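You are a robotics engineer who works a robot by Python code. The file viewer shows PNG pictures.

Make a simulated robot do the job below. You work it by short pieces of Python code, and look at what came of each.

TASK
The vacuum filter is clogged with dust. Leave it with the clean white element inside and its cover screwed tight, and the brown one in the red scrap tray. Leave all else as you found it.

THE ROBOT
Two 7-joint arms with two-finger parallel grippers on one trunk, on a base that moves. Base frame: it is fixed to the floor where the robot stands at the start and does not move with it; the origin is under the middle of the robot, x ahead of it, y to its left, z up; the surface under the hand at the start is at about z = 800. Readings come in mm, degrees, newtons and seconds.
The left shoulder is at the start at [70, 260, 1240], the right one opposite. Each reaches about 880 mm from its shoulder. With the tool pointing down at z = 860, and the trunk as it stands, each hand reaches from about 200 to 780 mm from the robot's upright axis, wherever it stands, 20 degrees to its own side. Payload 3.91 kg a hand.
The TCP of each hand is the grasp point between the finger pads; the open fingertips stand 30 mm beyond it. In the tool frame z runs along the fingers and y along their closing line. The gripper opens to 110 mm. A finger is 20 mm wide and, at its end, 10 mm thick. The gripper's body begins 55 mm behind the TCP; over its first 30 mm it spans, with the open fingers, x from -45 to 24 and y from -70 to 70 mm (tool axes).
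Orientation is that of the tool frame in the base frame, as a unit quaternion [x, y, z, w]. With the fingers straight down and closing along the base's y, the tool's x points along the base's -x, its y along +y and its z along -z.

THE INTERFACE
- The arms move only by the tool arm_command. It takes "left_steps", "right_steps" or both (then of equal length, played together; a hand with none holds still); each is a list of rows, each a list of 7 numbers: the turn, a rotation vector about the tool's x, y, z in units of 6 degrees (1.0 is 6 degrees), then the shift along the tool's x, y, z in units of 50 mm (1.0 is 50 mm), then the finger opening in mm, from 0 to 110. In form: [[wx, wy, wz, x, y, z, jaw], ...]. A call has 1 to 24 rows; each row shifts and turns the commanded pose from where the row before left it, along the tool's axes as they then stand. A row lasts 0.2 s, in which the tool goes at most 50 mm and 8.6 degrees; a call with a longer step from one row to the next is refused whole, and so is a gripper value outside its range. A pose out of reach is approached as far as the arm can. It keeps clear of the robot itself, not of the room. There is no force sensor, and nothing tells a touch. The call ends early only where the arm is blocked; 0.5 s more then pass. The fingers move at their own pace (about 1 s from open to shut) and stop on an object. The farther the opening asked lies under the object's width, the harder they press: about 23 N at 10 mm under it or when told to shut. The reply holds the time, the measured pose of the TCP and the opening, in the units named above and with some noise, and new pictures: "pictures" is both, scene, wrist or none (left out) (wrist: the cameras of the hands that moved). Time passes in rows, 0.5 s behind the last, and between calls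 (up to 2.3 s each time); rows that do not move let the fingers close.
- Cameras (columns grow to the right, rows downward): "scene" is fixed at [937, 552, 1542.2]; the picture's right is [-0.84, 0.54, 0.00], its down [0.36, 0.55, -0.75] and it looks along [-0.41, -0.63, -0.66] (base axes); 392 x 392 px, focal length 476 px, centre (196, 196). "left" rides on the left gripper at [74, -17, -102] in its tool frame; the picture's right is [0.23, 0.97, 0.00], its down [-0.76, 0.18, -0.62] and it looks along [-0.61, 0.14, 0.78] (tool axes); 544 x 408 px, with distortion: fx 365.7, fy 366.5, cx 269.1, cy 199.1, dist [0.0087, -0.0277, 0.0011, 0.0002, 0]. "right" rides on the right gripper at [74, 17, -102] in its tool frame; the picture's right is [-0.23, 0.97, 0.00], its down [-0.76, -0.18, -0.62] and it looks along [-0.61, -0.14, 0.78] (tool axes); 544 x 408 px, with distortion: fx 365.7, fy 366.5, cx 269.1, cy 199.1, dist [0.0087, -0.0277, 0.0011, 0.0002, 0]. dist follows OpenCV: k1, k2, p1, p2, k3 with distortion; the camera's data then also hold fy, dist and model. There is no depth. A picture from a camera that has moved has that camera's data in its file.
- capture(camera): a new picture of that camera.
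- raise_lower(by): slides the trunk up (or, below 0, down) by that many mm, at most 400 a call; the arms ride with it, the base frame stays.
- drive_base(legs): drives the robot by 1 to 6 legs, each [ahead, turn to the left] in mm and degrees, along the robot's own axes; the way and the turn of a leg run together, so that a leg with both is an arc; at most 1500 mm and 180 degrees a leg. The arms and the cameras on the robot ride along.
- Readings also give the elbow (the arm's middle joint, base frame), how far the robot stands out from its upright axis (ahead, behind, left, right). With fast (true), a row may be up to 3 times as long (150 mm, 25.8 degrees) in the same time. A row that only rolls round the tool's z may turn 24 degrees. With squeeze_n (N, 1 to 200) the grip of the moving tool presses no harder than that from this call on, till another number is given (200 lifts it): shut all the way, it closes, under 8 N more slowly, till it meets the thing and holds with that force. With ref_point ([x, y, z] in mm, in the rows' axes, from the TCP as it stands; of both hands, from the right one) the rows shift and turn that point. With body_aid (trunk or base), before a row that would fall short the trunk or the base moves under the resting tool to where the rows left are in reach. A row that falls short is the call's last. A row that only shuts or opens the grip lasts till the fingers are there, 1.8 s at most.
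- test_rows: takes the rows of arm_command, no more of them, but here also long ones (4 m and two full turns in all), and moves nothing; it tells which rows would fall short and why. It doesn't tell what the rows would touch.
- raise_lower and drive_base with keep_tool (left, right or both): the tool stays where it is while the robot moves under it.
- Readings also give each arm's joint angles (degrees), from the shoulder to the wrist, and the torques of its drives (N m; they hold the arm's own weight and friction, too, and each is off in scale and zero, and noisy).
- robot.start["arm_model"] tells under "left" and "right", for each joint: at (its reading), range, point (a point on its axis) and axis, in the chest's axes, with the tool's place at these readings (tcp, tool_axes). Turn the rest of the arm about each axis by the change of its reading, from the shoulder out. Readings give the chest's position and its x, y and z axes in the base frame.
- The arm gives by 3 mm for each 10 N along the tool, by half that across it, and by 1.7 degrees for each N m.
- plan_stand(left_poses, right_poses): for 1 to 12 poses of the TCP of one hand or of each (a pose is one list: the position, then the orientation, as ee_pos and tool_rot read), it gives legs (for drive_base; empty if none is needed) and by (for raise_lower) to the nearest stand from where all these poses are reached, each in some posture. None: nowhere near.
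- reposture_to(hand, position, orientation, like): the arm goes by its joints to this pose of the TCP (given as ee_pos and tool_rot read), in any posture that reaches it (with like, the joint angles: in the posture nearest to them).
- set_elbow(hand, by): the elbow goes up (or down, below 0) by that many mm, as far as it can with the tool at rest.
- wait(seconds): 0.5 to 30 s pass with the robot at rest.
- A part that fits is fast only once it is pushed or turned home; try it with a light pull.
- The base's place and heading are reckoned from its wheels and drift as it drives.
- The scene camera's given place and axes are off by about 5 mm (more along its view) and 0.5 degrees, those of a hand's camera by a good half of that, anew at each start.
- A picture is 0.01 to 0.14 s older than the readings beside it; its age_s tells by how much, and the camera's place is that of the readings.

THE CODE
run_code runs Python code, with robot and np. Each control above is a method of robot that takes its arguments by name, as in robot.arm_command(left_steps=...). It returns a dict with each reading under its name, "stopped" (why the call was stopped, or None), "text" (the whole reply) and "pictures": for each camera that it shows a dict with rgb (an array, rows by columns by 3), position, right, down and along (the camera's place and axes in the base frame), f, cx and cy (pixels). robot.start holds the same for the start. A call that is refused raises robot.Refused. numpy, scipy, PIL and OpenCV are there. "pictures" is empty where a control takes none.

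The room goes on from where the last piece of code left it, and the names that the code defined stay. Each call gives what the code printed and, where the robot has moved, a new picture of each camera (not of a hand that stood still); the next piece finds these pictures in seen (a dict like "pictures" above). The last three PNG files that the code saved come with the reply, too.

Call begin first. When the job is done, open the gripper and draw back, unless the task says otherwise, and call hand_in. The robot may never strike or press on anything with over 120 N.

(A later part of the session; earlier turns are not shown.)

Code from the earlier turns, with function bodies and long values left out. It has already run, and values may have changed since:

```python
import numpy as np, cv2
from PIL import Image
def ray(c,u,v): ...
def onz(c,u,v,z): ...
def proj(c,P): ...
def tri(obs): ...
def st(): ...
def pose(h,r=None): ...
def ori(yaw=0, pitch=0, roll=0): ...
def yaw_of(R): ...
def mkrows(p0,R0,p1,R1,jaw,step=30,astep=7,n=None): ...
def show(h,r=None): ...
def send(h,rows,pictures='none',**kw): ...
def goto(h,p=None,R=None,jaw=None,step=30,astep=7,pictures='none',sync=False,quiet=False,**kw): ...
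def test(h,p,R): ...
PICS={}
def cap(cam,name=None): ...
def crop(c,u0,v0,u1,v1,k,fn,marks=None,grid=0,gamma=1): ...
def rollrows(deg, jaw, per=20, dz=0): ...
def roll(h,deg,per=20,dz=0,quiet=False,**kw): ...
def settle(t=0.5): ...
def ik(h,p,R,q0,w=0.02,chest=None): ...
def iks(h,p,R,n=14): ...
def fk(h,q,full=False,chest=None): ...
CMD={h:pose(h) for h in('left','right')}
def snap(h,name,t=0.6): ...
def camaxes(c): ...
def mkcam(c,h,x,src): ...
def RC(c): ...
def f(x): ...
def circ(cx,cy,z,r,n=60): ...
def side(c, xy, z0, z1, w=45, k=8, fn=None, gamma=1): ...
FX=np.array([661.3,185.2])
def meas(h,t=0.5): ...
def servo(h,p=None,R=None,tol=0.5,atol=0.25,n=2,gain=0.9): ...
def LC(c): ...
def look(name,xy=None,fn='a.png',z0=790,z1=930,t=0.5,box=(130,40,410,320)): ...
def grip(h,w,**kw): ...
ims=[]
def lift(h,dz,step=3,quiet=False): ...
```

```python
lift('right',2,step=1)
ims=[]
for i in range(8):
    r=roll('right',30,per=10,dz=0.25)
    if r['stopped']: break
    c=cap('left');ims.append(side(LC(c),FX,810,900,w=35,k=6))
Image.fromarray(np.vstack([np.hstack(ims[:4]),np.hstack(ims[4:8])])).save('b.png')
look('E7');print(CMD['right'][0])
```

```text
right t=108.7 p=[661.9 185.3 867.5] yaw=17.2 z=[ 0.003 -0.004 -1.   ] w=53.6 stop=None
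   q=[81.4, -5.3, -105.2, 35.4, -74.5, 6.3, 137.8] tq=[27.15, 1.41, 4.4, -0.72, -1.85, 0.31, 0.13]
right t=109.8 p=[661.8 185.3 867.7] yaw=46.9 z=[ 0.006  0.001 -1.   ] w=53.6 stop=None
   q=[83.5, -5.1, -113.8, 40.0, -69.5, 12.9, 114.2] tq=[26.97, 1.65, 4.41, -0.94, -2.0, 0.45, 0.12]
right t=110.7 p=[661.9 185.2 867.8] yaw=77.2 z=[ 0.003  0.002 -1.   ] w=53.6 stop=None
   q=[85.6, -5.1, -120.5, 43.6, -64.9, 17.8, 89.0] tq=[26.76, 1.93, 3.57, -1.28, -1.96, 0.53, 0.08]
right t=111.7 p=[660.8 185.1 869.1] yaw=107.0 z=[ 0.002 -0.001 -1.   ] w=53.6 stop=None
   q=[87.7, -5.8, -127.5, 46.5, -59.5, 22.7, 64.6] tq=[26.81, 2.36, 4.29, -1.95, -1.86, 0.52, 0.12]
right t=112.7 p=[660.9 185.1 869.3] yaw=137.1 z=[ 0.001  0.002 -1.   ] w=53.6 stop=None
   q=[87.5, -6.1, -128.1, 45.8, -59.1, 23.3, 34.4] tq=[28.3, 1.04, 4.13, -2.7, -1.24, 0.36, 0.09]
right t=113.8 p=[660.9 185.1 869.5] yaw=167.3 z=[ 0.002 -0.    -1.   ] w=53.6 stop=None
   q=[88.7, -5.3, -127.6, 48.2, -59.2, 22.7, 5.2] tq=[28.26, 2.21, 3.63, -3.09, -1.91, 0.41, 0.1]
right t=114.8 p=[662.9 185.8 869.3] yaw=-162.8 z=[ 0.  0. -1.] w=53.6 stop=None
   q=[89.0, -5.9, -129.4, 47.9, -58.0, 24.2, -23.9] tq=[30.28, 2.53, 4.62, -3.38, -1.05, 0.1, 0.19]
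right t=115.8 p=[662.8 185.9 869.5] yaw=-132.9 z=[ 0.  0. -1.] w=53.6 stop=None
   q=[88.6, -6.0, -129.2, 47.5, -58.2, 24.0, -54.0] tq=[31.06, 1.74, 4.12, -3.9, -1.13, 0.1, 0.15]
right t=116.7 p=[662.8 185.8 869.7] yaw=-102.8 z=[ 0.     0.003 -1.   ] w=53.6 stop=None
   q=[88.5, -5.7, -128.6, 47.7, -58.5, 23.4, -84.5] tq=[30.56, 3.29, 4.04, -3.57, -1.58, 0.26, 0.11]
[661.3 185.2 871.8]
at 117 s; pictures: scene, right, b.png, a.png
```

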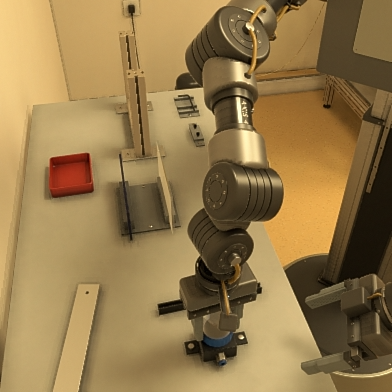

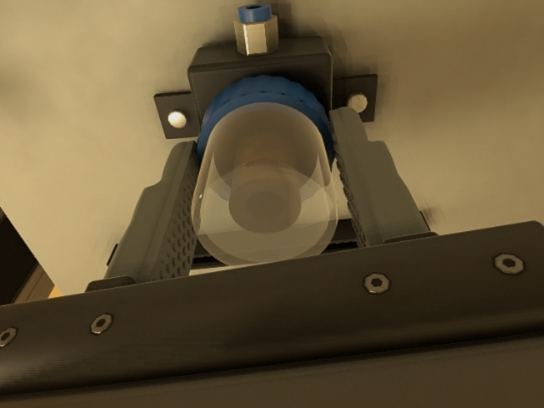

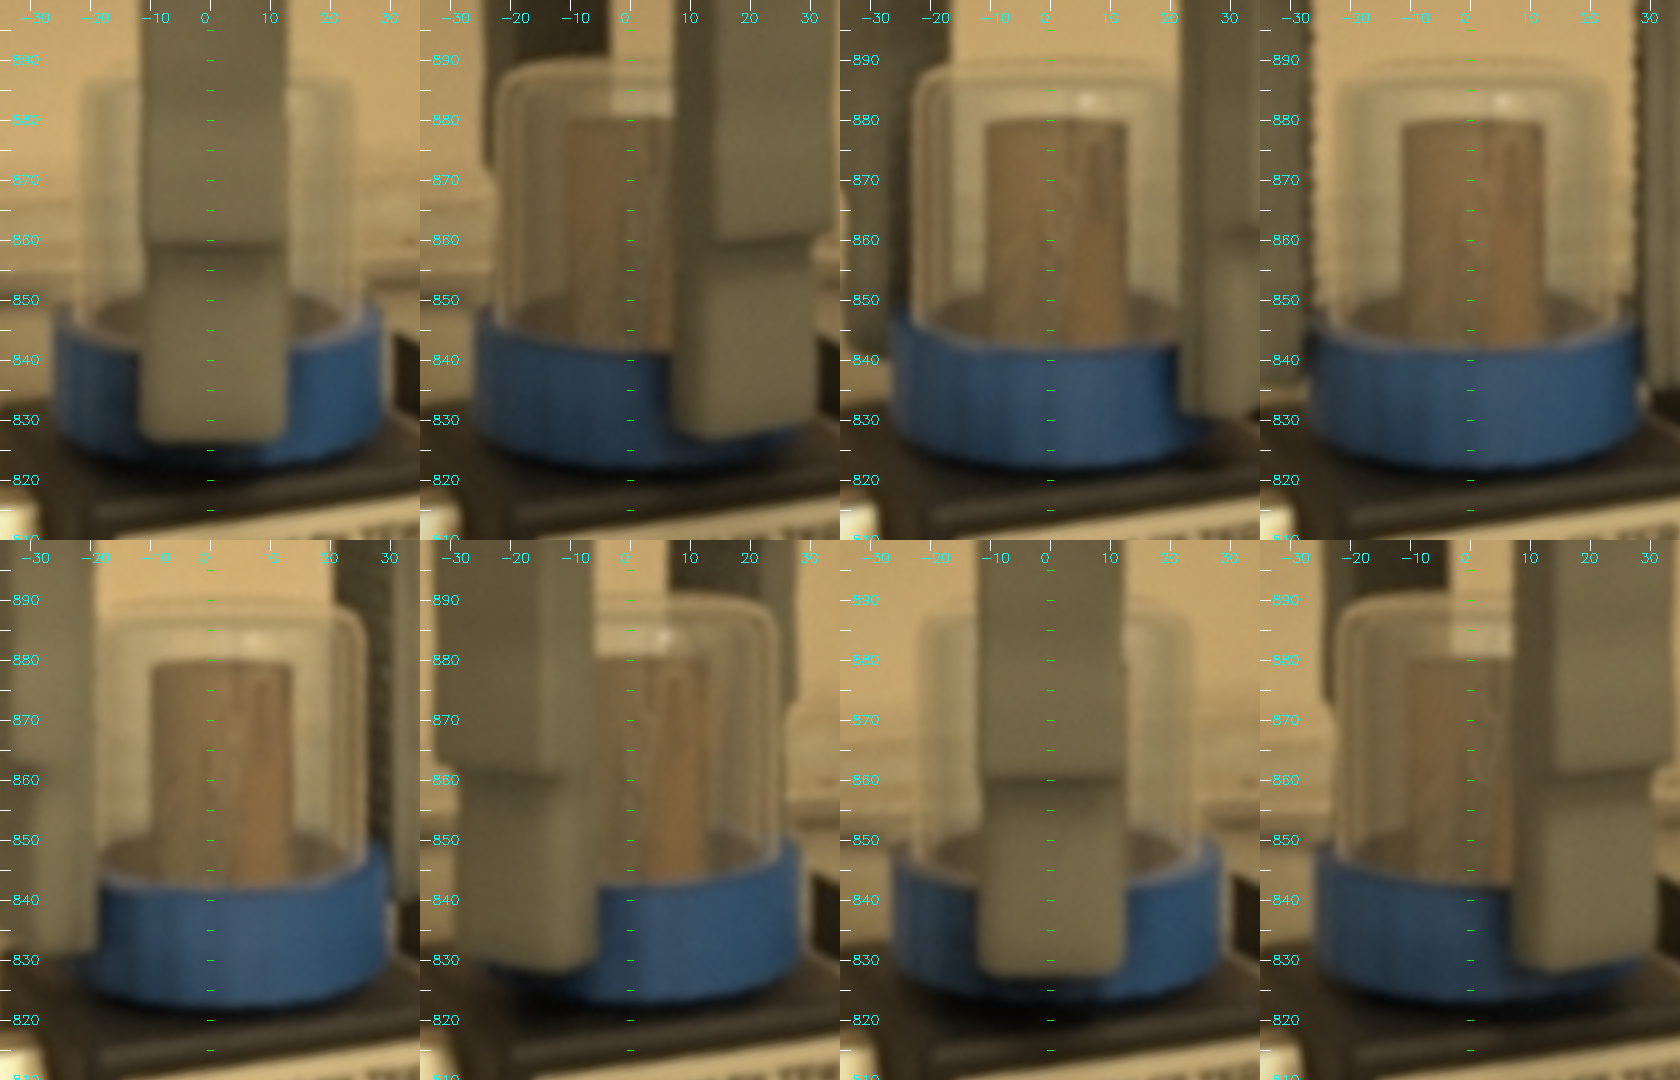

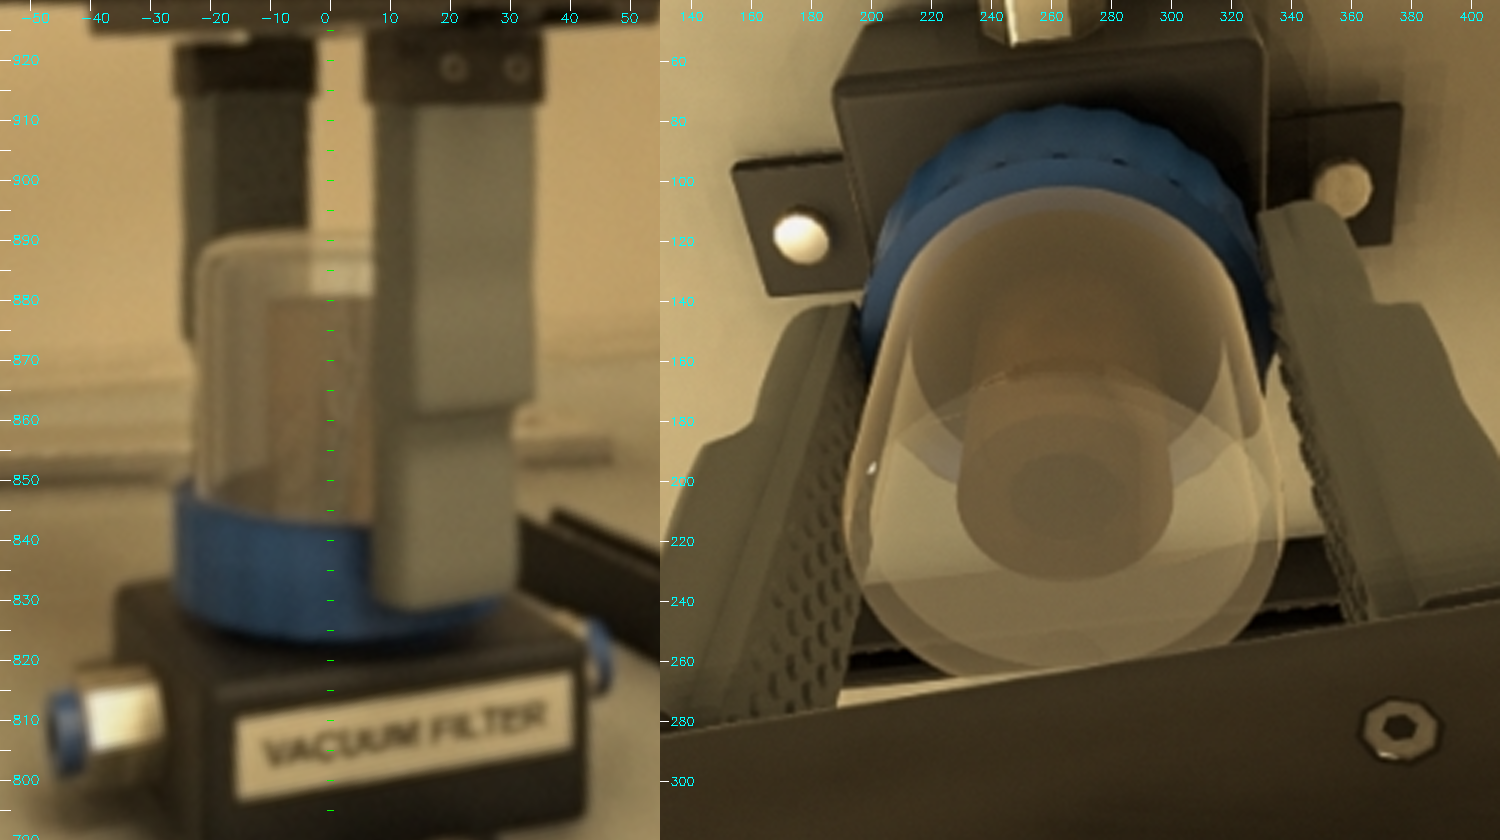

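```python
TOT=312+240
for i in range(3):
    r=roll('right',25,per=10,dz=0.0);TOT+=25
look('E8');print(TOT,CMD['right'][0])
```

```text
right t=118.3 p=[661.9 183.1 869.7] yaw=-77.3 z=[ 0.  0. -1.] w=53.6 stop=None
   q=[87.8, -5.8, -127.3, 46.4, -59.9, 22.8, -111.3] tq=[31.16, 3.54, 3.92, -4.74, -1.26, -0.37, 0.06]
right t=119.4 p=[661.9 183.  869.8] yaw=-52.5 z=[ 0.001  0.002 -1.   ] w=53.6 stop=None
   q=[87.5, -5.8, -127.6, 46.4, -59.2, 22.7, -136.0] tq=[28.47, 2.26, 3.45, -3.72, -1.82, 0.31, 0.07]
right t=120.4 p=[661.9 183.  870. ] yaw=-27.7 z=[ 0.     0.002 -1.   ] w=53.6 stop=None
   q=[89.7, -6.5, -134.5, 49.5, -52.9, 26.7, -154.9] tq=[29.24, 2.76, 3.31, -3.31, -1.5, 0.35, 0.11]
627 [661.3 185.2 871.8]
at 121 s; pictures: scene, right, a.png
```

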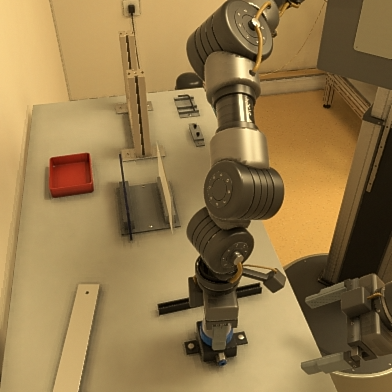

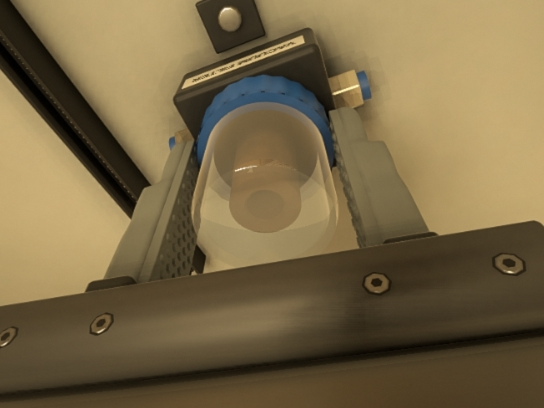

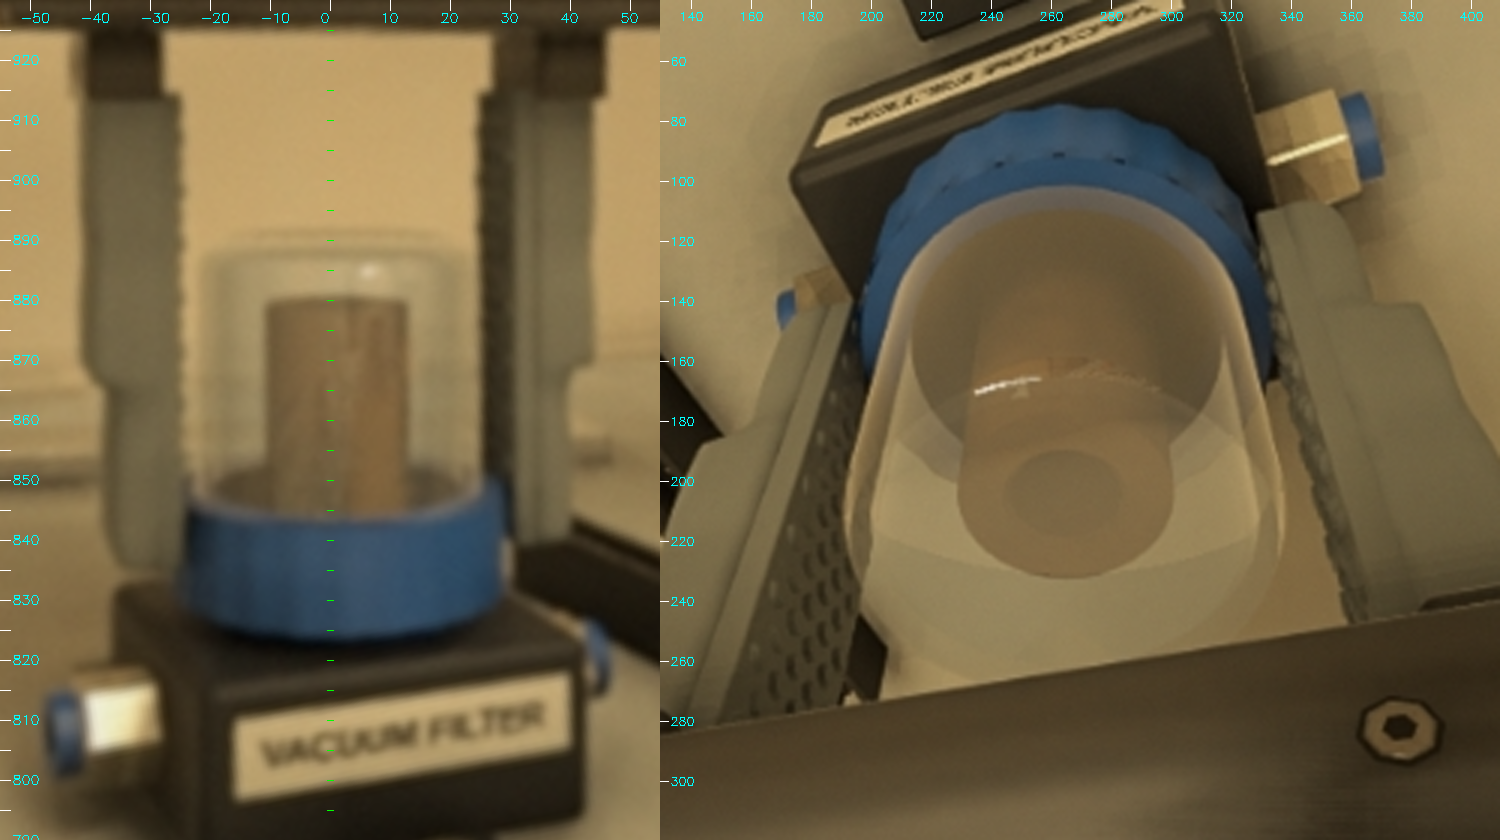

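```python
lift('right',-2.3,step=1)
grip('right',72)
roll('right',-315,per=20)
servo('right',[*FX,869.5],ori(17),atol=0.5,tol=0.8)
grip('right',0)
lift('right',2.5,step=1)
look('E9')
for i in range(10):
    r=roll('right',30,per=10,dz=0.17);TOT+=30
    print(TOT)
    if r['stopped'] or (r['right_joint torques'][0]<26.2 and i>0): break
look('E10',fn='b.png');print(CMD['right'][0])
```

```text
right t=121.7 p=[661.9 183.  870. ] yaw=-27.5 z=[ 0.     0.002 -1.   ] w=53.6 stop=None
   q=[89.6, -6.6, -134.6, 49.4, -52.8, 26.9, -155.0] tq=[26.48, 3.08, 3.02, -2.68, -1.66, 0.26, 0.21]
right t=122.4 p=[661.4 183.2 871.4] yaw=-28.0 z=[ 0.     0.002 -1.   ] w=71.5 stop=None
   q=[89.8, -6.4, -134.4, 49.8, -52.9, 26.6, -154.5] tq=[24.92, 1.3, 3.77, -2.8, -0.57, 0.28, 0.2]
right t=126.1 p=[661.3 184.4 870.3] yaw=17.0 z=[ 0.001 -0.006 -1.   ] w=71.5 stop=None
   q=[81.4, -6.3, -108.1, 34.0, -73.4, 8.9, 138.0] tq=[25.27, -0.55, 3.68, -1.09, -0.75, 0.31, 0.18]
  err [ 0.2  0.7 -1.4] [-0.34 -0.06  0.08]
  err [ 0.7  0.1 -1.4] [0.02 0.3  0.05]
  err [-1.  -0.2  0.7] [-0.   -0.38  0.1 ]
right t=130.2 p=[662.2 185.6 869.3] yaw=17.2 z=[-0.002 -0.    -1.   ] w=52.7 stop=None
   q=[81.2, -6.7, -108.2, 32.7, -73.2, 9.5, 137.1] tq=[25.25, -0.92, 3.85, -1.13, -0.55, 0.34, 0.12]
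right t=131.1 p=[662.1 185.6 869.3] yaw=17.2 z=[ 0.  0. -1.] w=52.7 stop=None
   q=[81.2, -6.2, -107.7, 33.9, -73.2, 8.6, 137.6] tq=[25.51, -0.26, 4.6, -0.04, -1.25, 0.61, 0.17]
right t=132.5 p=[661.9 185.9 869.5] yaw=47.0 z=[-0.001 -0.003 -1.   ] w=52.7 stop=None
   q=[83.0, -6.0, -114.1, 37.7, -69.7, 13.7, 112.7] tq=[25.27, -0.42, 4.4, -0.78, -1.13, 0.68, 0.1]
657
right t=133.5 p=[661.9 187.3 870.3] yaw=76.9 z=[ 0.002  0.001 -1.   ] w=52.5 stop=None
   q=[85.1, -5.9, -120.8, 41.7, -65.0, 18.5, 88.3] tq=[25.77, 1.02, 4.04, -1.34, -1.11, 0.35, 0.14]
687
[661.3  185.2  872.34]
at 134 s; pictures: scene, right, a.png, b.png
```

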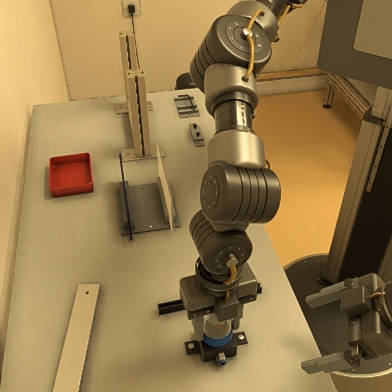

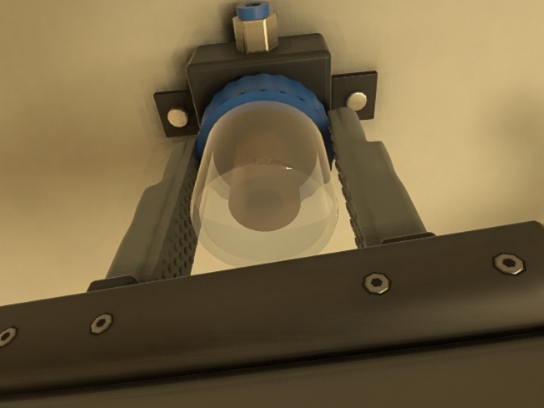

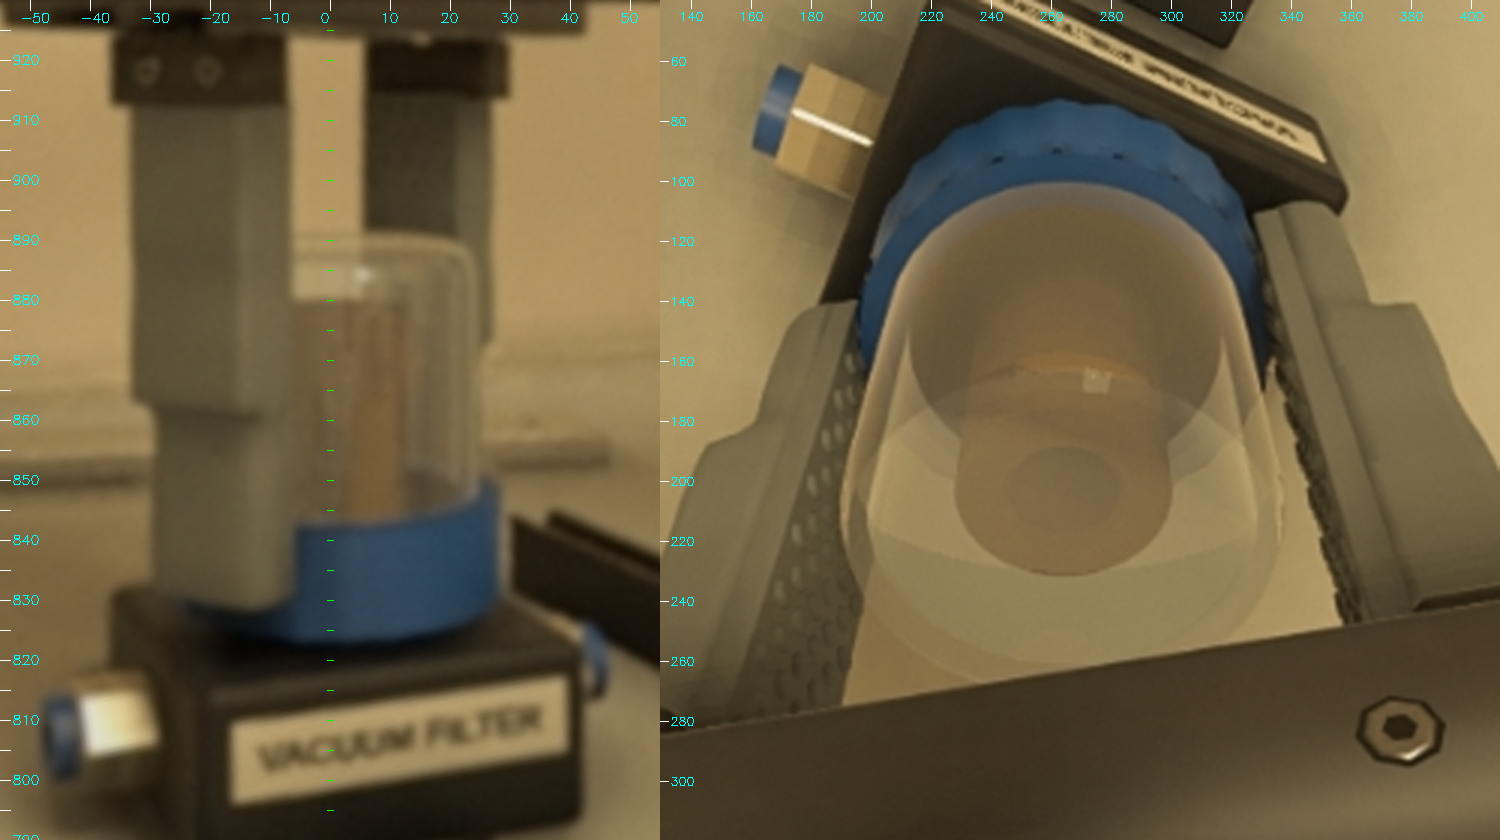

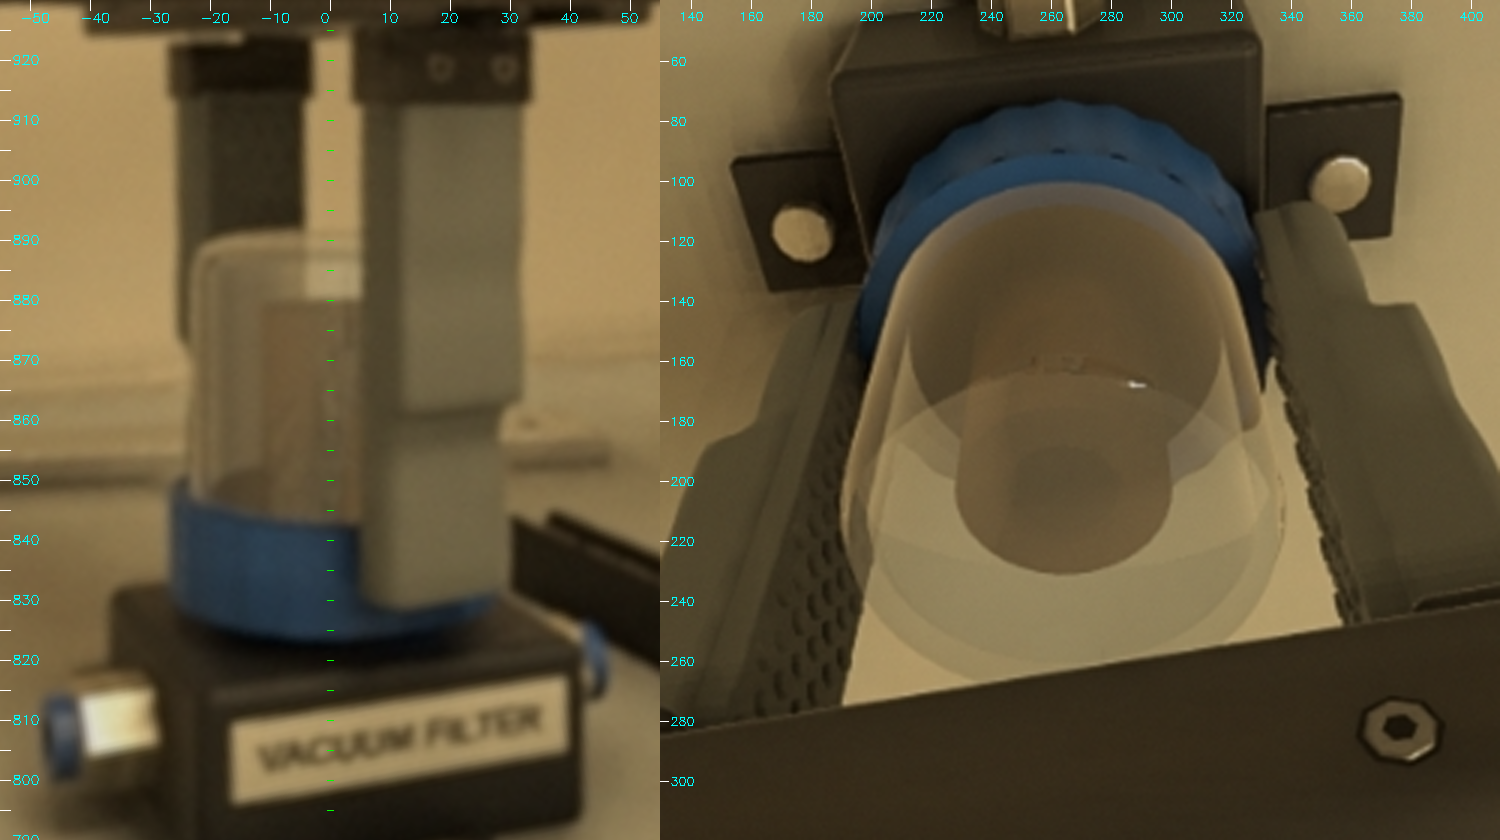

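```python
lift('right',2.5,step=1)
look('E11');show('right')
```

```text
right t=134.8 p=[661.9 187.3 870.3] yaw=76.8 z=[ 0.     0.003 -1.   ] w=52.5 stop=None
   q=[85.1, -5.7, -120.6, 42.0, -65.0, 18.3, 88.5] tq=[28.23, 1.55, 4.55, -1.8, -1.61, 0.29, 0.27]
right t=135.3 p=[661.9 187.3 870.3] yaw=76.8 z=[ 0.     0.003 -1.   ] w=52.5 stop=None
   q=[85.1, -5.7, -120.6, 42.0, -65.1, 18.3, 88.5] tq=[27.79, 1.07, 4.09, -2.43, -1.47, 0.33, 0.19]
at 135 s; pictures: scene, a.png
```

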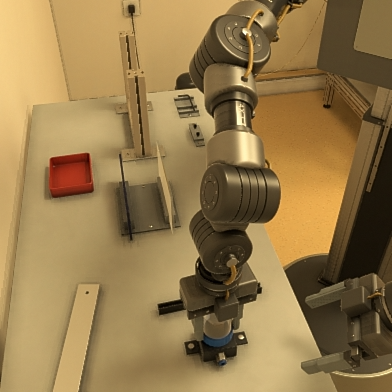

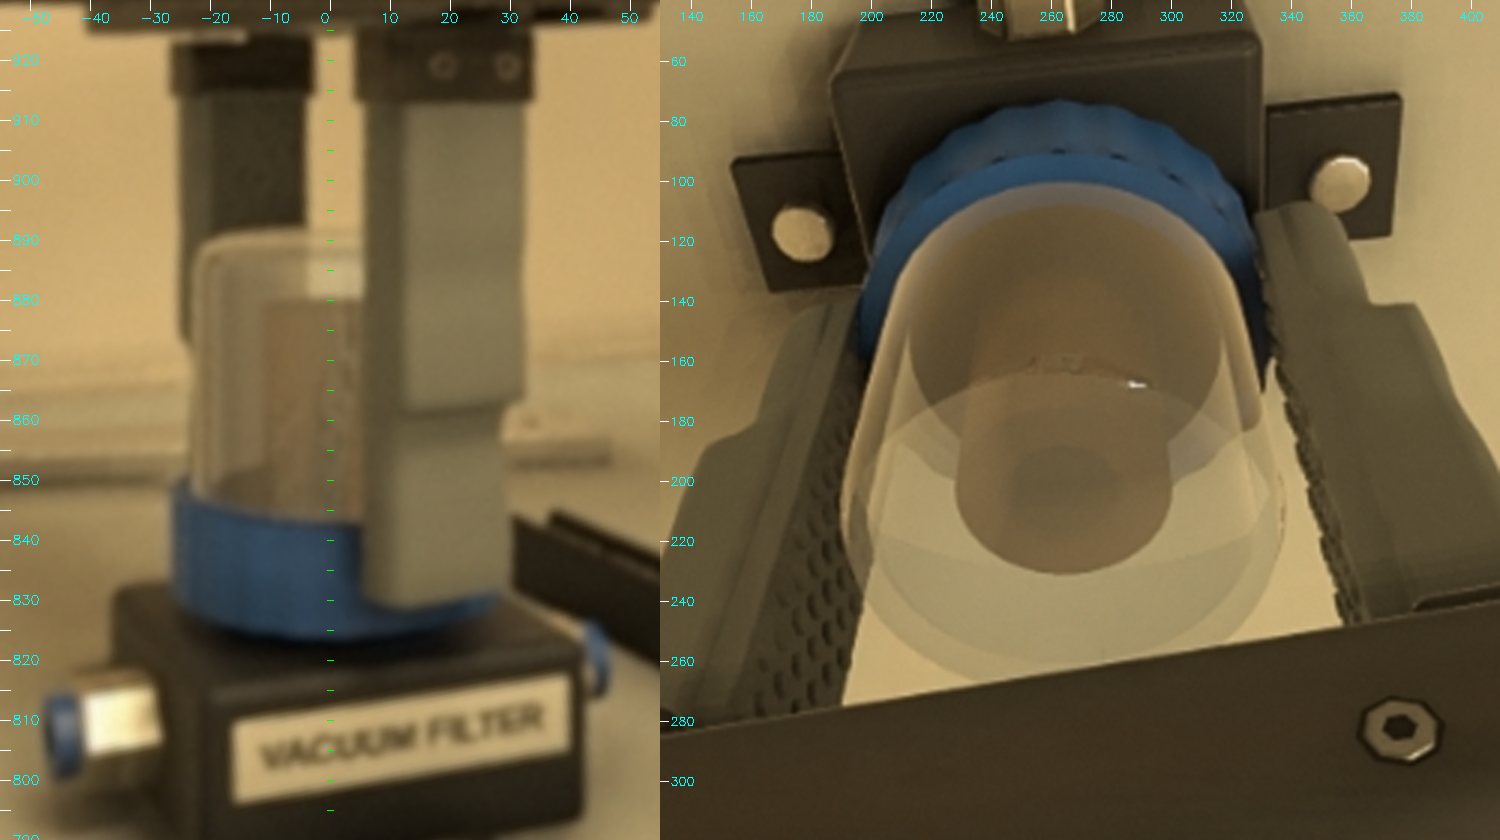

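```python
for i in range(8):
    r=roll('right',30,per=10,dz=0.17);TOT+=30
    print(TOT,CMD['right'][0][2])
    if r['stopped'] or r['right_ee_pos'][2]>872.8: break
look('E12');
```

```text
right t=136.3 p=[661.7 187.1 870.6] yaw=106.8 z=[-0.005  0.004 -1.   ] w=52.5 stop=None
   q=[88.1, -6.1, -129.7, 46.9, -57.4, 24.4, 66.3] tq=[29.72, 2.69, 3.9, -3.5, -1.3, 0.17, 0.08]
717 875.0099999999999
right t=137.3 p=[661.6 187.  870.8] yaw=137.1 z=[-0.006  0.002 -1.   ] w=52.5 stop=None
   q=[88.5, -6.2, -130.3, 47.0, -57.3, 25.2, 36.2] tq=[29.62, 2.62, 3.21, -4.18, -1.2, -0.02, 0.1]
747 875.1799999999998
right t=138.3 p=[660.6 185.1 870.4] yaw=167.1 z=[-0.006  0.003 -1.   ] w=52.4 stop=None
   q=[88.4, -6.1, -129.4, 46.9, -58.0, 24.6, 5.5] tq=[29.98, 2.51, 3.35, -4.15, -1.55, -0.06, 0.11]
777 875.3499999999998
right t=139.4 p=[660.6 185.  870.6] yaw=-162.9 z=[-0.01  -0.001 -1.   ] w=52.6 stop=None
   q=[87.0, -6.4, -127.8, 44.7, -59.7, 23.7, -26.7] tq=[32.87, 2.35, 4.14, -4.83, -0.29, -0.67, 0.17]
807 875.5199999999998
right t=140.5 p=[660.7 184.9 870.8] yaw=-132.8 z=[-0.007 -0.005 -1.   ] w=52.6 stop=None
   q=[87.0, -6.9, -129.4, 44.5, -58.5, 24.6, -55.8] tq=[32.11, 1.14, 4.32, -5.04, -0.69, -0.16, 0.12]
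837 875.6899999999997
right t=141.5 p=[661.1 184.1 872.1] yaw=-102.8 z=[-0.002 -0.004 -1.   ] w=52.6 stop=None
   q=[87.3, -6.4, -128.4, 45.4, -59.2, 23.5, -85.8] tq=[30.26, 0.36, 5.17, -3.68, -0.93, 0.5, 0.12]
867 875.8599999999997
right t=142.5 p=[661.3 184.1 872.3] yaw=-72.8 z=[-0.001 -0.002 -1.   ] w=52.6 stop=None
   q=[87.7, -6.4, -129.8, 46.2, -57.8, 24.3, -114.4] tq=[29.6, 1.42, 3.85, -3.35, -1.1, 0.1, 0.09]
897 876.0299999999996
right t=143.4 p=[661.5 184.1 872.5] yaw=-43.1 z=[-0.002  0.001 -1.   ] w=52.6 stop=None
   q=[88.0, -6.7, -132.1, 46.9, -55.5, 25.4, -142.4] tq=[28.96, 0.56, 4.32, -3.15, -0.9, 0.47, 0.1]
927 876.1999999999996
at 144 s; pictures: scene, right, a.png
```

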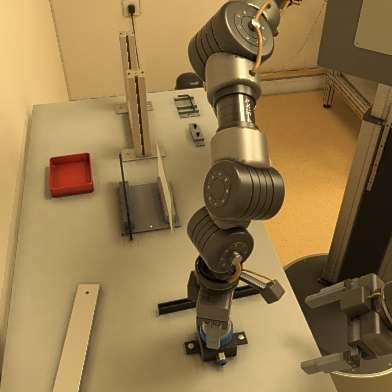

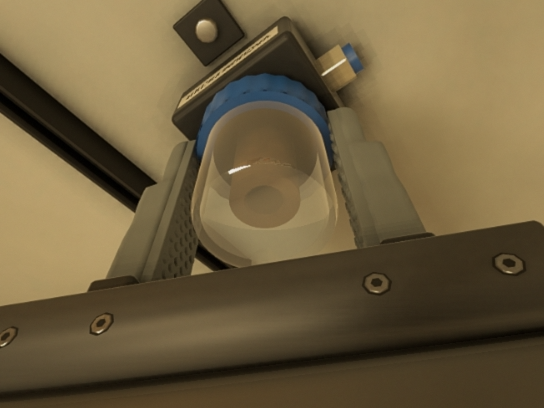

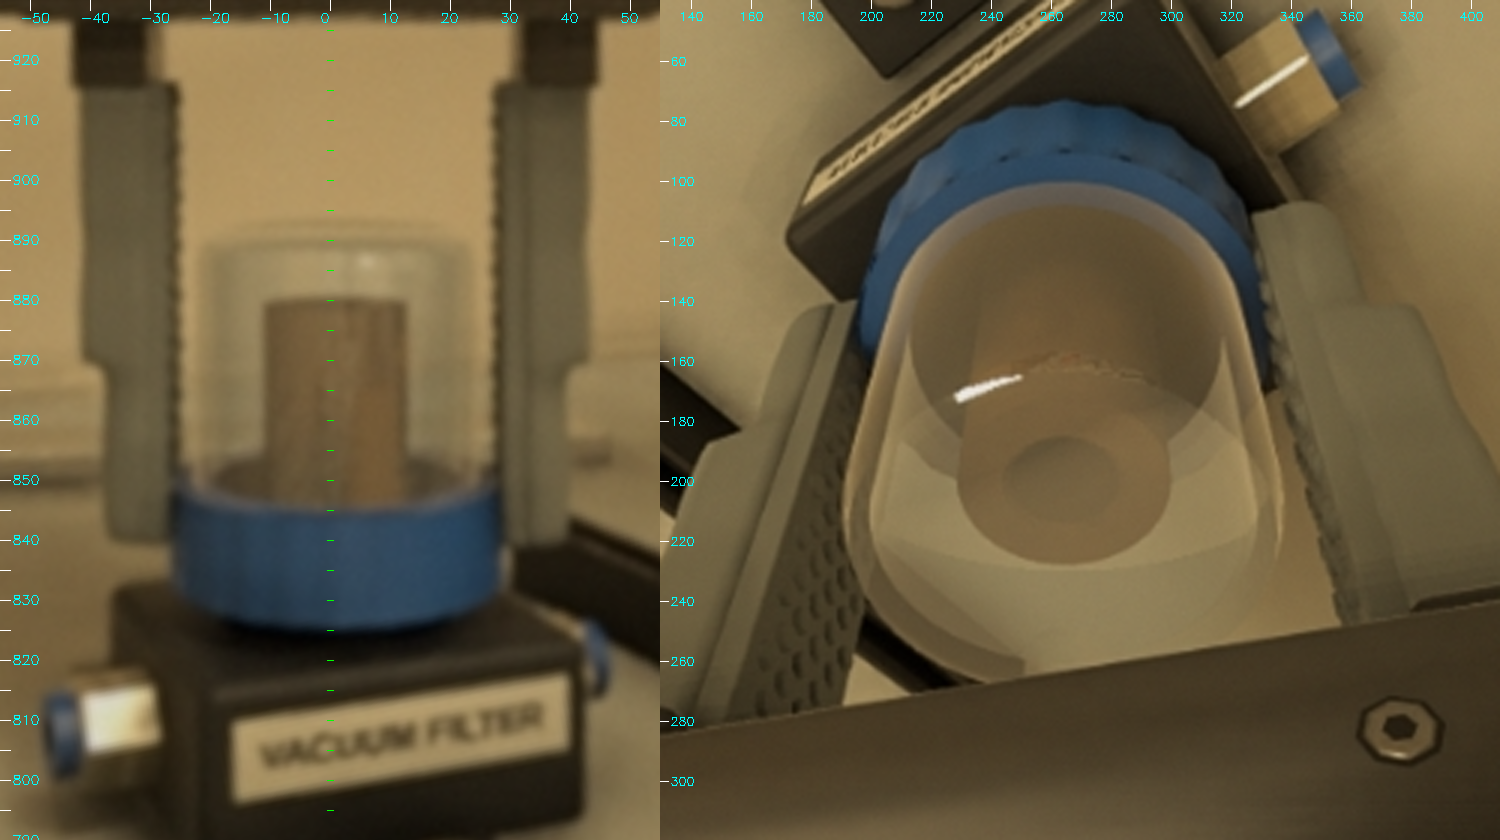

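```python
lift('right',-3.7,step=1,quiet=True)
grip('right',72)
roll('right',-300,per=20)
print(yaw_of(CMD['right'][1]))
servo('right',[*FX,871.5],ori(17),atol=0.5,tol=1.0,gain=0.7)
grip('right',0)
z0=st()['right_ee_pos'][2]
lift('right',3.5,step=1)
for i in range(10):
    r=roll('right',30,per=10,dz=0.17);TOT+=30
    print(TOT,CMD['right'][0][2])
    if r['stopped'] or r['right_ee_pos'][2]>z0+2.6+0.17*i: break
look('E13');
```

```text
right t=145.9 p=[660.7 184.7 872.7] yaw=-43.1 z=[-0.002  0.001 -1.   ] w=72.4 stop=None
   q=[88.0, -6.9, -132.2, 46.7, -55.5, 25.6, -142.3] tq=[25.92, 1.23, 4.26, -2.56, -0.59, 0.12, 0.22]
right t=149.6 p=[662.2 183.9 871.1] yaw=16.9 z=[ 0.  0. -1.] w=72.4 stop=None
   q=[80.6, -7.0, -108.5, 31.8, -72.7, 9.6, 137.0] tq=[25.32, -0.33, 3.81, -0.92, -0.54, 0.26, 0.12]
16.999999999999964
  err [-1.4 -0.2 -0.3] [ 0.01 -0.05  0.02]
  err [ 0.2 -0.8 -1.6] [0.06 0.05 0.09]
  err [ 0.   0.5 -0. ] [-0.03 -0.09  0.01]
right t=153.1 p=[661.7 185.  872.5] yaw=16.9 z=[-0.002 -0.    -1.   ] w=52.3 stop=None
   q=[80.5, -6.7, -108.1, 32.5, -72.8, 9.0, 137.2] tq=[25.77, -0.24, 3.8, -0.94, -0.45, 0.23, 0.16]
right t=154.2 p=[661.7 184.9 872.5] yaw=17.1 z=[-0.002  0.002 -1.   ] w=52.3 stop=None
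   q=[80.6, -6.1, -107.5, 33.7, -72.9, 8.3, 137.6] tq=[30.53, 1.93, 4.34, -1.86, -1.38, -0.19, 0.19]
right t=155.1 p=[661.1 184.4 871.7] yaw=46.7 z=[-0.002 -0.001 -1.   ] w=52.3 stop=None
   q=[82.4, -5.9, -114.0, 37.4, -69.4, 13.4, 112.8] tq=[29.74, 0.61, 4.38, -1.61, -1.32, 0.28, 0.08]
957 875.17
right t=156.1 p=[661.4 184.3 871.9] yaw=76.9 z=[-0.004 -0.001 -1.   ] w=52.3 stop=None
   q=[85.2, -6.0, -123.3, 42.5, -63.0, 20.0, 90.0] tq=[31.72, 1.57, 4.47, -3.3, -1.29, 0.23, 0.08]
987 875.3399999999999
right t=157.2 p=[662.1 183.9 870.7] yaw=107.0 z=[-0.003 -0.    -1.   ] w=52.3 stop=None
   q=[86.9, -6.4, -127.7, 44.8, -59.8, 23.1, 63.8] tq=[31.41, -0.41, 5.7, -4.1, -0.06, 0.15, 0.08]
1017 875.5099999999999
right t=158.1 p=[662.3 184.1 870.8] yaw=136.8 z=[ 0.    -0.004 -1.   ] w=52.3 stop=None
   q=[87.9, -6.3, -129.2, 46.4, -58.4, 23.8, 35.6] tq=[29.8, -0.9, 6.09, -2.3, -0.45, 0.98, 0.18]
1047 875.6799999999998
right t=159.0 p=[662.4 184.3 871. ] yaw=167.0 z=[-0.002  0.    -1.   ] w=52.3 stop=None
   q=[87.6, -6.0, -127.7, 46.1, -59.4, 22.9, 4.5] tq=[29.03, -0.52, 5.46, -2.33, -1.46, 1.11, 0.1]
1077 875.8499999999998
right t=160.1 p=[662.2 183.5 876.6] yaw=-162.9 z=[ 0.002  0.    -1.   ] w=52.3 stop=None
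   q=[88.0, -6.2, -129.1, 46.7, -58.3, 23.8, -24.6] tq=[25.81, 0.98, 4.6, -2.26, -0.72, 0.45, 0.18]
1107 876.0199999999998
at 161 s; pictures: scene, right, a.png
```

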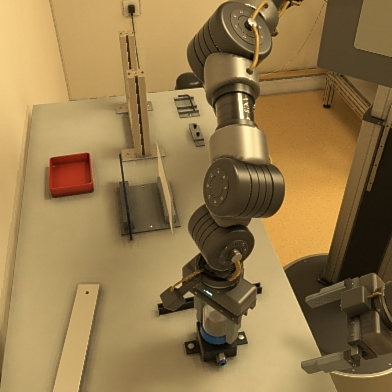

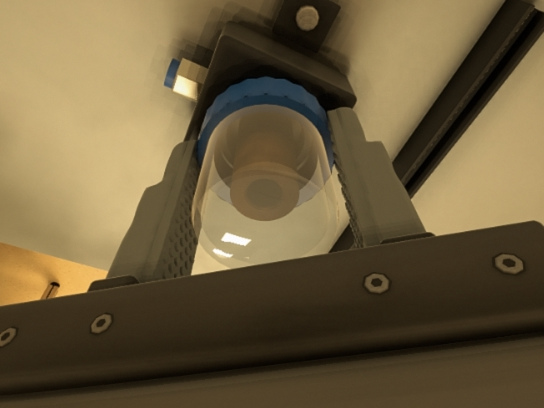

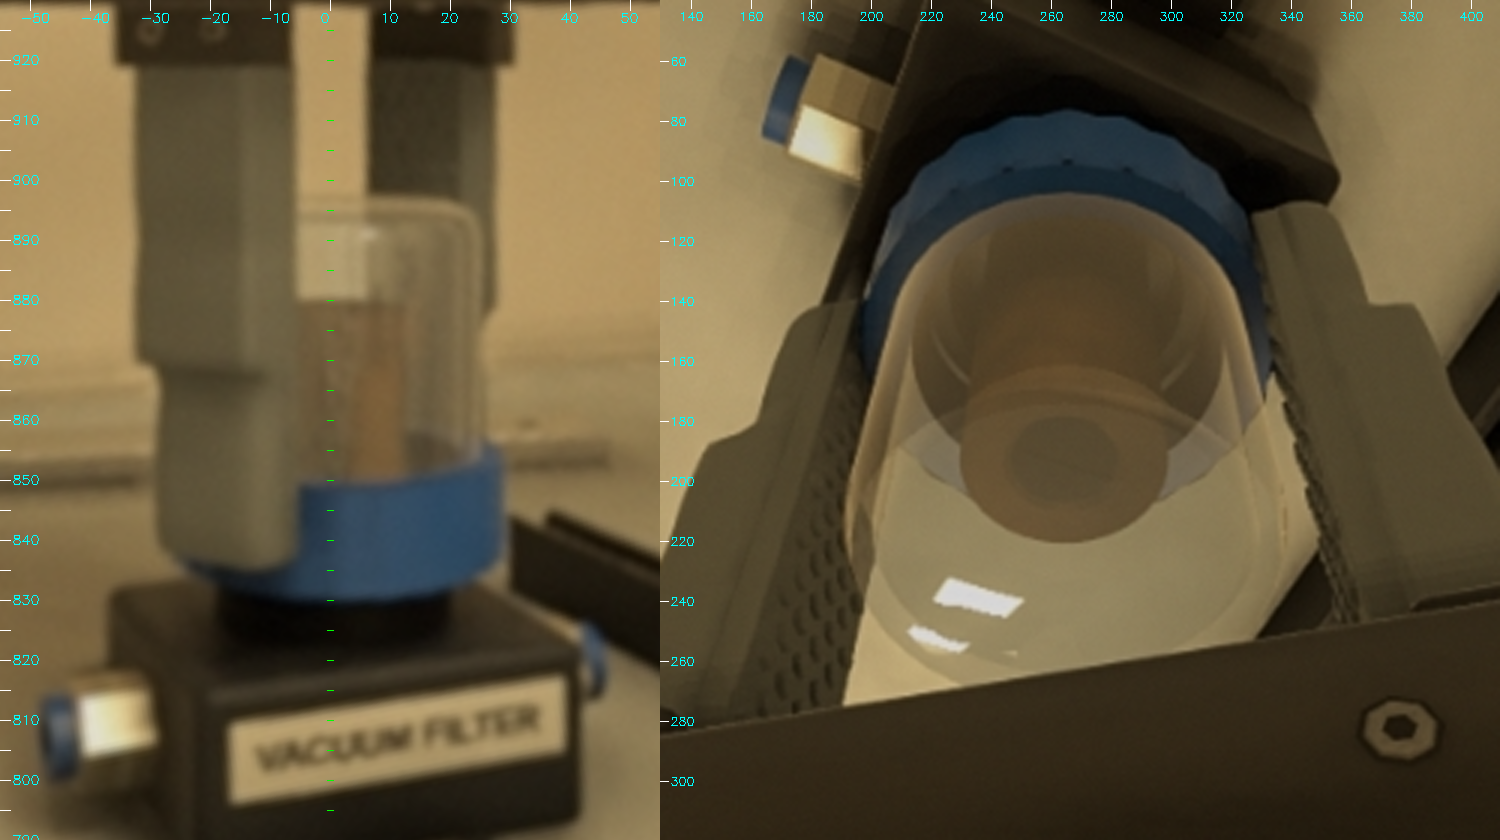

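```python
PICS['free']=PICS['E13r']
goto('right',[*FX,945],step=6)
look('E14',z1=960)
roll('right',53)
CV=np.array([545.,30])
print(yaw_of(CMD['right'][1]));print(test('right',[*CV,840],CMD['right'][1]))
goto('right',[*CV,945],step=20)
goto('right',[*CV,860],step=15)
servo('right',tol=1,atol=0.4,gain=0.7)
c=snap('right','F0');show('right')
```

```text
right t=163.5 p=[660.2 184.7 943.5] yaw=-163.0 z=[ 0.002  0.    -1.   ] w=52.3 stop=None
   q=[95.7, -3.3, -124.8, 54.6, -63.3, 24.2, -22.9] tq=[26.41, 2.32, 5.11, -2.7, -0.72, 0.16, 0.22]
right t=165.2 p=[660.2 183.  944.9] yaw=-110.4 z=[-0.003  0.    -1.   ] w=52.3 stop=None
   q=[97.9, -3.7, -128.8, 56.9, -59.6, 27.4, -72.3] tq=[25.3, 2.61, 4.84, -2.98, -0.55, 0.13, 0.2]
-110.00000000000001
every row is in reach
right t=167.8 p=[544.2  28.8 946.3] yaw=-110.4 z=[-0.003  0.    -1.   ] w=52.3 stop=None
   q=[102.4, 22.4, -121.2, 112.5, -61.4, 1.0, -50.3] tq=[20.97, 0.31, 6.89, -0.29, -0.71, 0.27, 0.11]
right t=169.4 p=[545.1  31.  860.7] yaw=-110.4 z=[-0.003  0.    -1.   ] w=52.3 stop=None
   q=[92.0, 20.7, -124.2, 104.9, -57.0, -6.3, -55.8] tq=[20.94, 0.68, 6.68, 0.45, -0.54, 0.23, 0.12]
  err [-0.2  0.1 -1.1] [-0.11  0.02 -0.31]
  err [-0.3  0.5  1. ] [-0.1   0.02  0.26]
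  err [-0.4  1.1 -0.7] [-0.09  0.03  0.18]
right t=172.5 p=[545.9  29.2 860.7] yaw=-109.8 z=[-0.002 -0.001 -1.   ] w=52.3 stop=None
   q=[91.9, 20.6, -124.2, 104.7, -56.9, -6.2, -56.4] tq=[21.41, 1.05, 6.8, 0.7, -0.66, 0.15, 0.17]
at 173 s; pictures: scene, right, a.png
```

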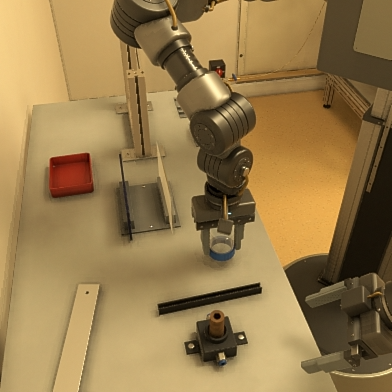

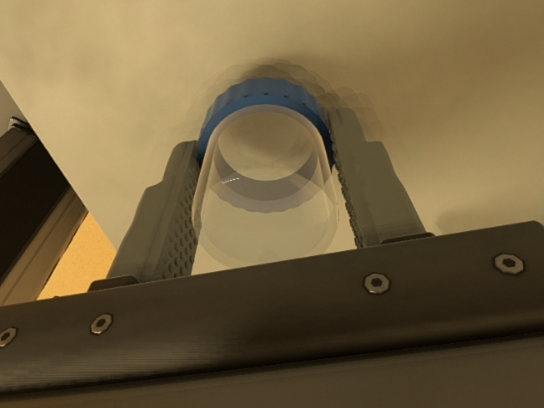

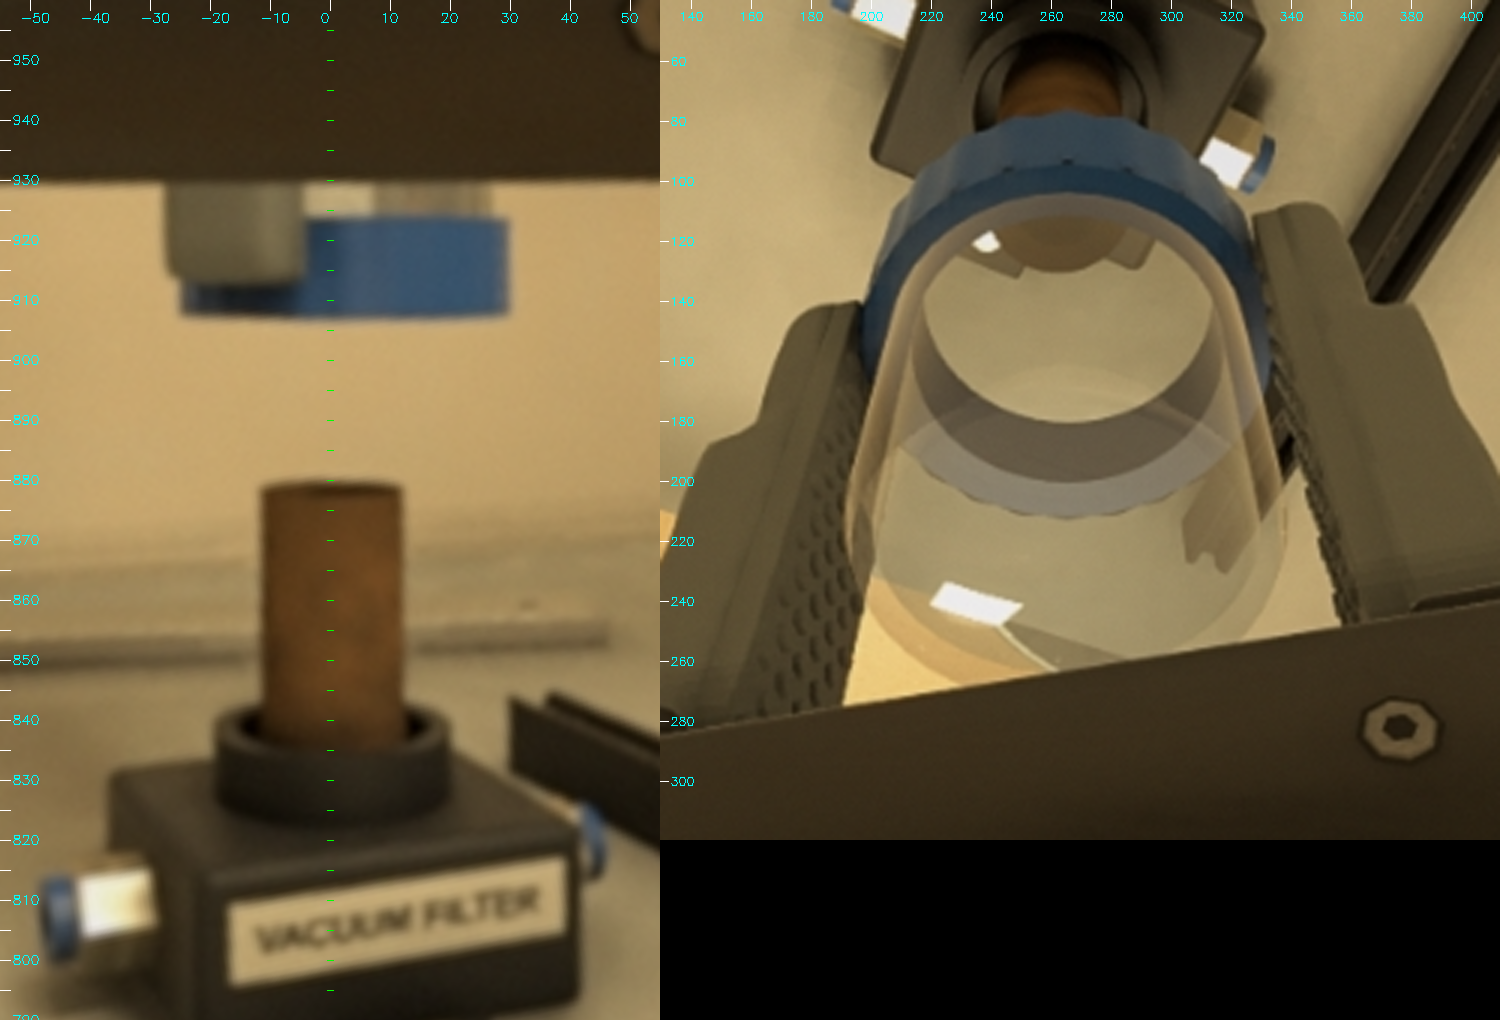

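```python
goto('right',[*CV,842],step=6)
for z in (840,838.5,837,835.5,834):
    r=goto('right',[*CV,z],step=2)
    if r['right_joint torques'][0]<19.3: break
```

```text
right t=173.5 p=[545.3  29.4 841.9] yaw=-109.8 z=[-0.002 -0.001 -1.   ] w=52.3 stop=None
   q=[89.6, 20.1, -124.8, 102.7, -55.8, -7.5, -57.7] tq=[21.47, 1.6, 6.48, 1.08, -0.52, 0.13, 0.11]
right t=174.1 p=[543.8  29.6 840.2] yaw=-109.8 z=[-0.002 -0.001 -1.   ] w=52.3 stop=None
   q=[89.5, 20.1, -124.8, 102.6, -55.7, -7.6, -57.9] tq=[21.35, 0.73, 6.54, 0.78, -0.61, 0.11, 0.16]
right t=174.5 p=[543.7  29.6 840.3] yaw=-109.8 z=[-0.002 -0.001 -1.   ] w=52.3 stop=None
   q=[89.4, 20.0, -124.8, 102.6, -55.7, -7.6, -57.7] tq=[21.21, 0.44, 6.57, 1.06, -0.75, 0.09, 0.22]
right t=175.0 p=[542.5  30.4 838.1] yaw=-109.8 z=[-0.002 -0.001 -1.   ] w=52.3 stop=None
   q=[89.2, 20.0, -124.9, 102.4, -55.6, -7.7, -57.9] tq=[20.93, 0.63, 6.3, 0.54, -0.55, 0.14, 0.09]
right t=175.5 p=[543.4  28.8 836.7] yaw=-109.7 z=[-0.002 -0.001 -1.   ] w=52.3 stop=None
   q=[88.9, 20.0, -125.0, 102.2, -55.5, -7.9, -58.1] tq=[21.78, 1.38, 6.24, 1.01, -0.76, 0.13, 0.2]
right t=176.1 p=[543.8  28.6 836.6] yaw=-109.8 z=[ 0.001 -0.002 -1.   ] w=52.3 stop=None
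   q=[88.9, 19.9, -125.0, 102.0, -55.5, -7.9, -58.2] tq=[19.17, 0.93, 5.62, 0.17, -0.5, -0.08, 0.17]
at 176 s; pictures: scene, right
```

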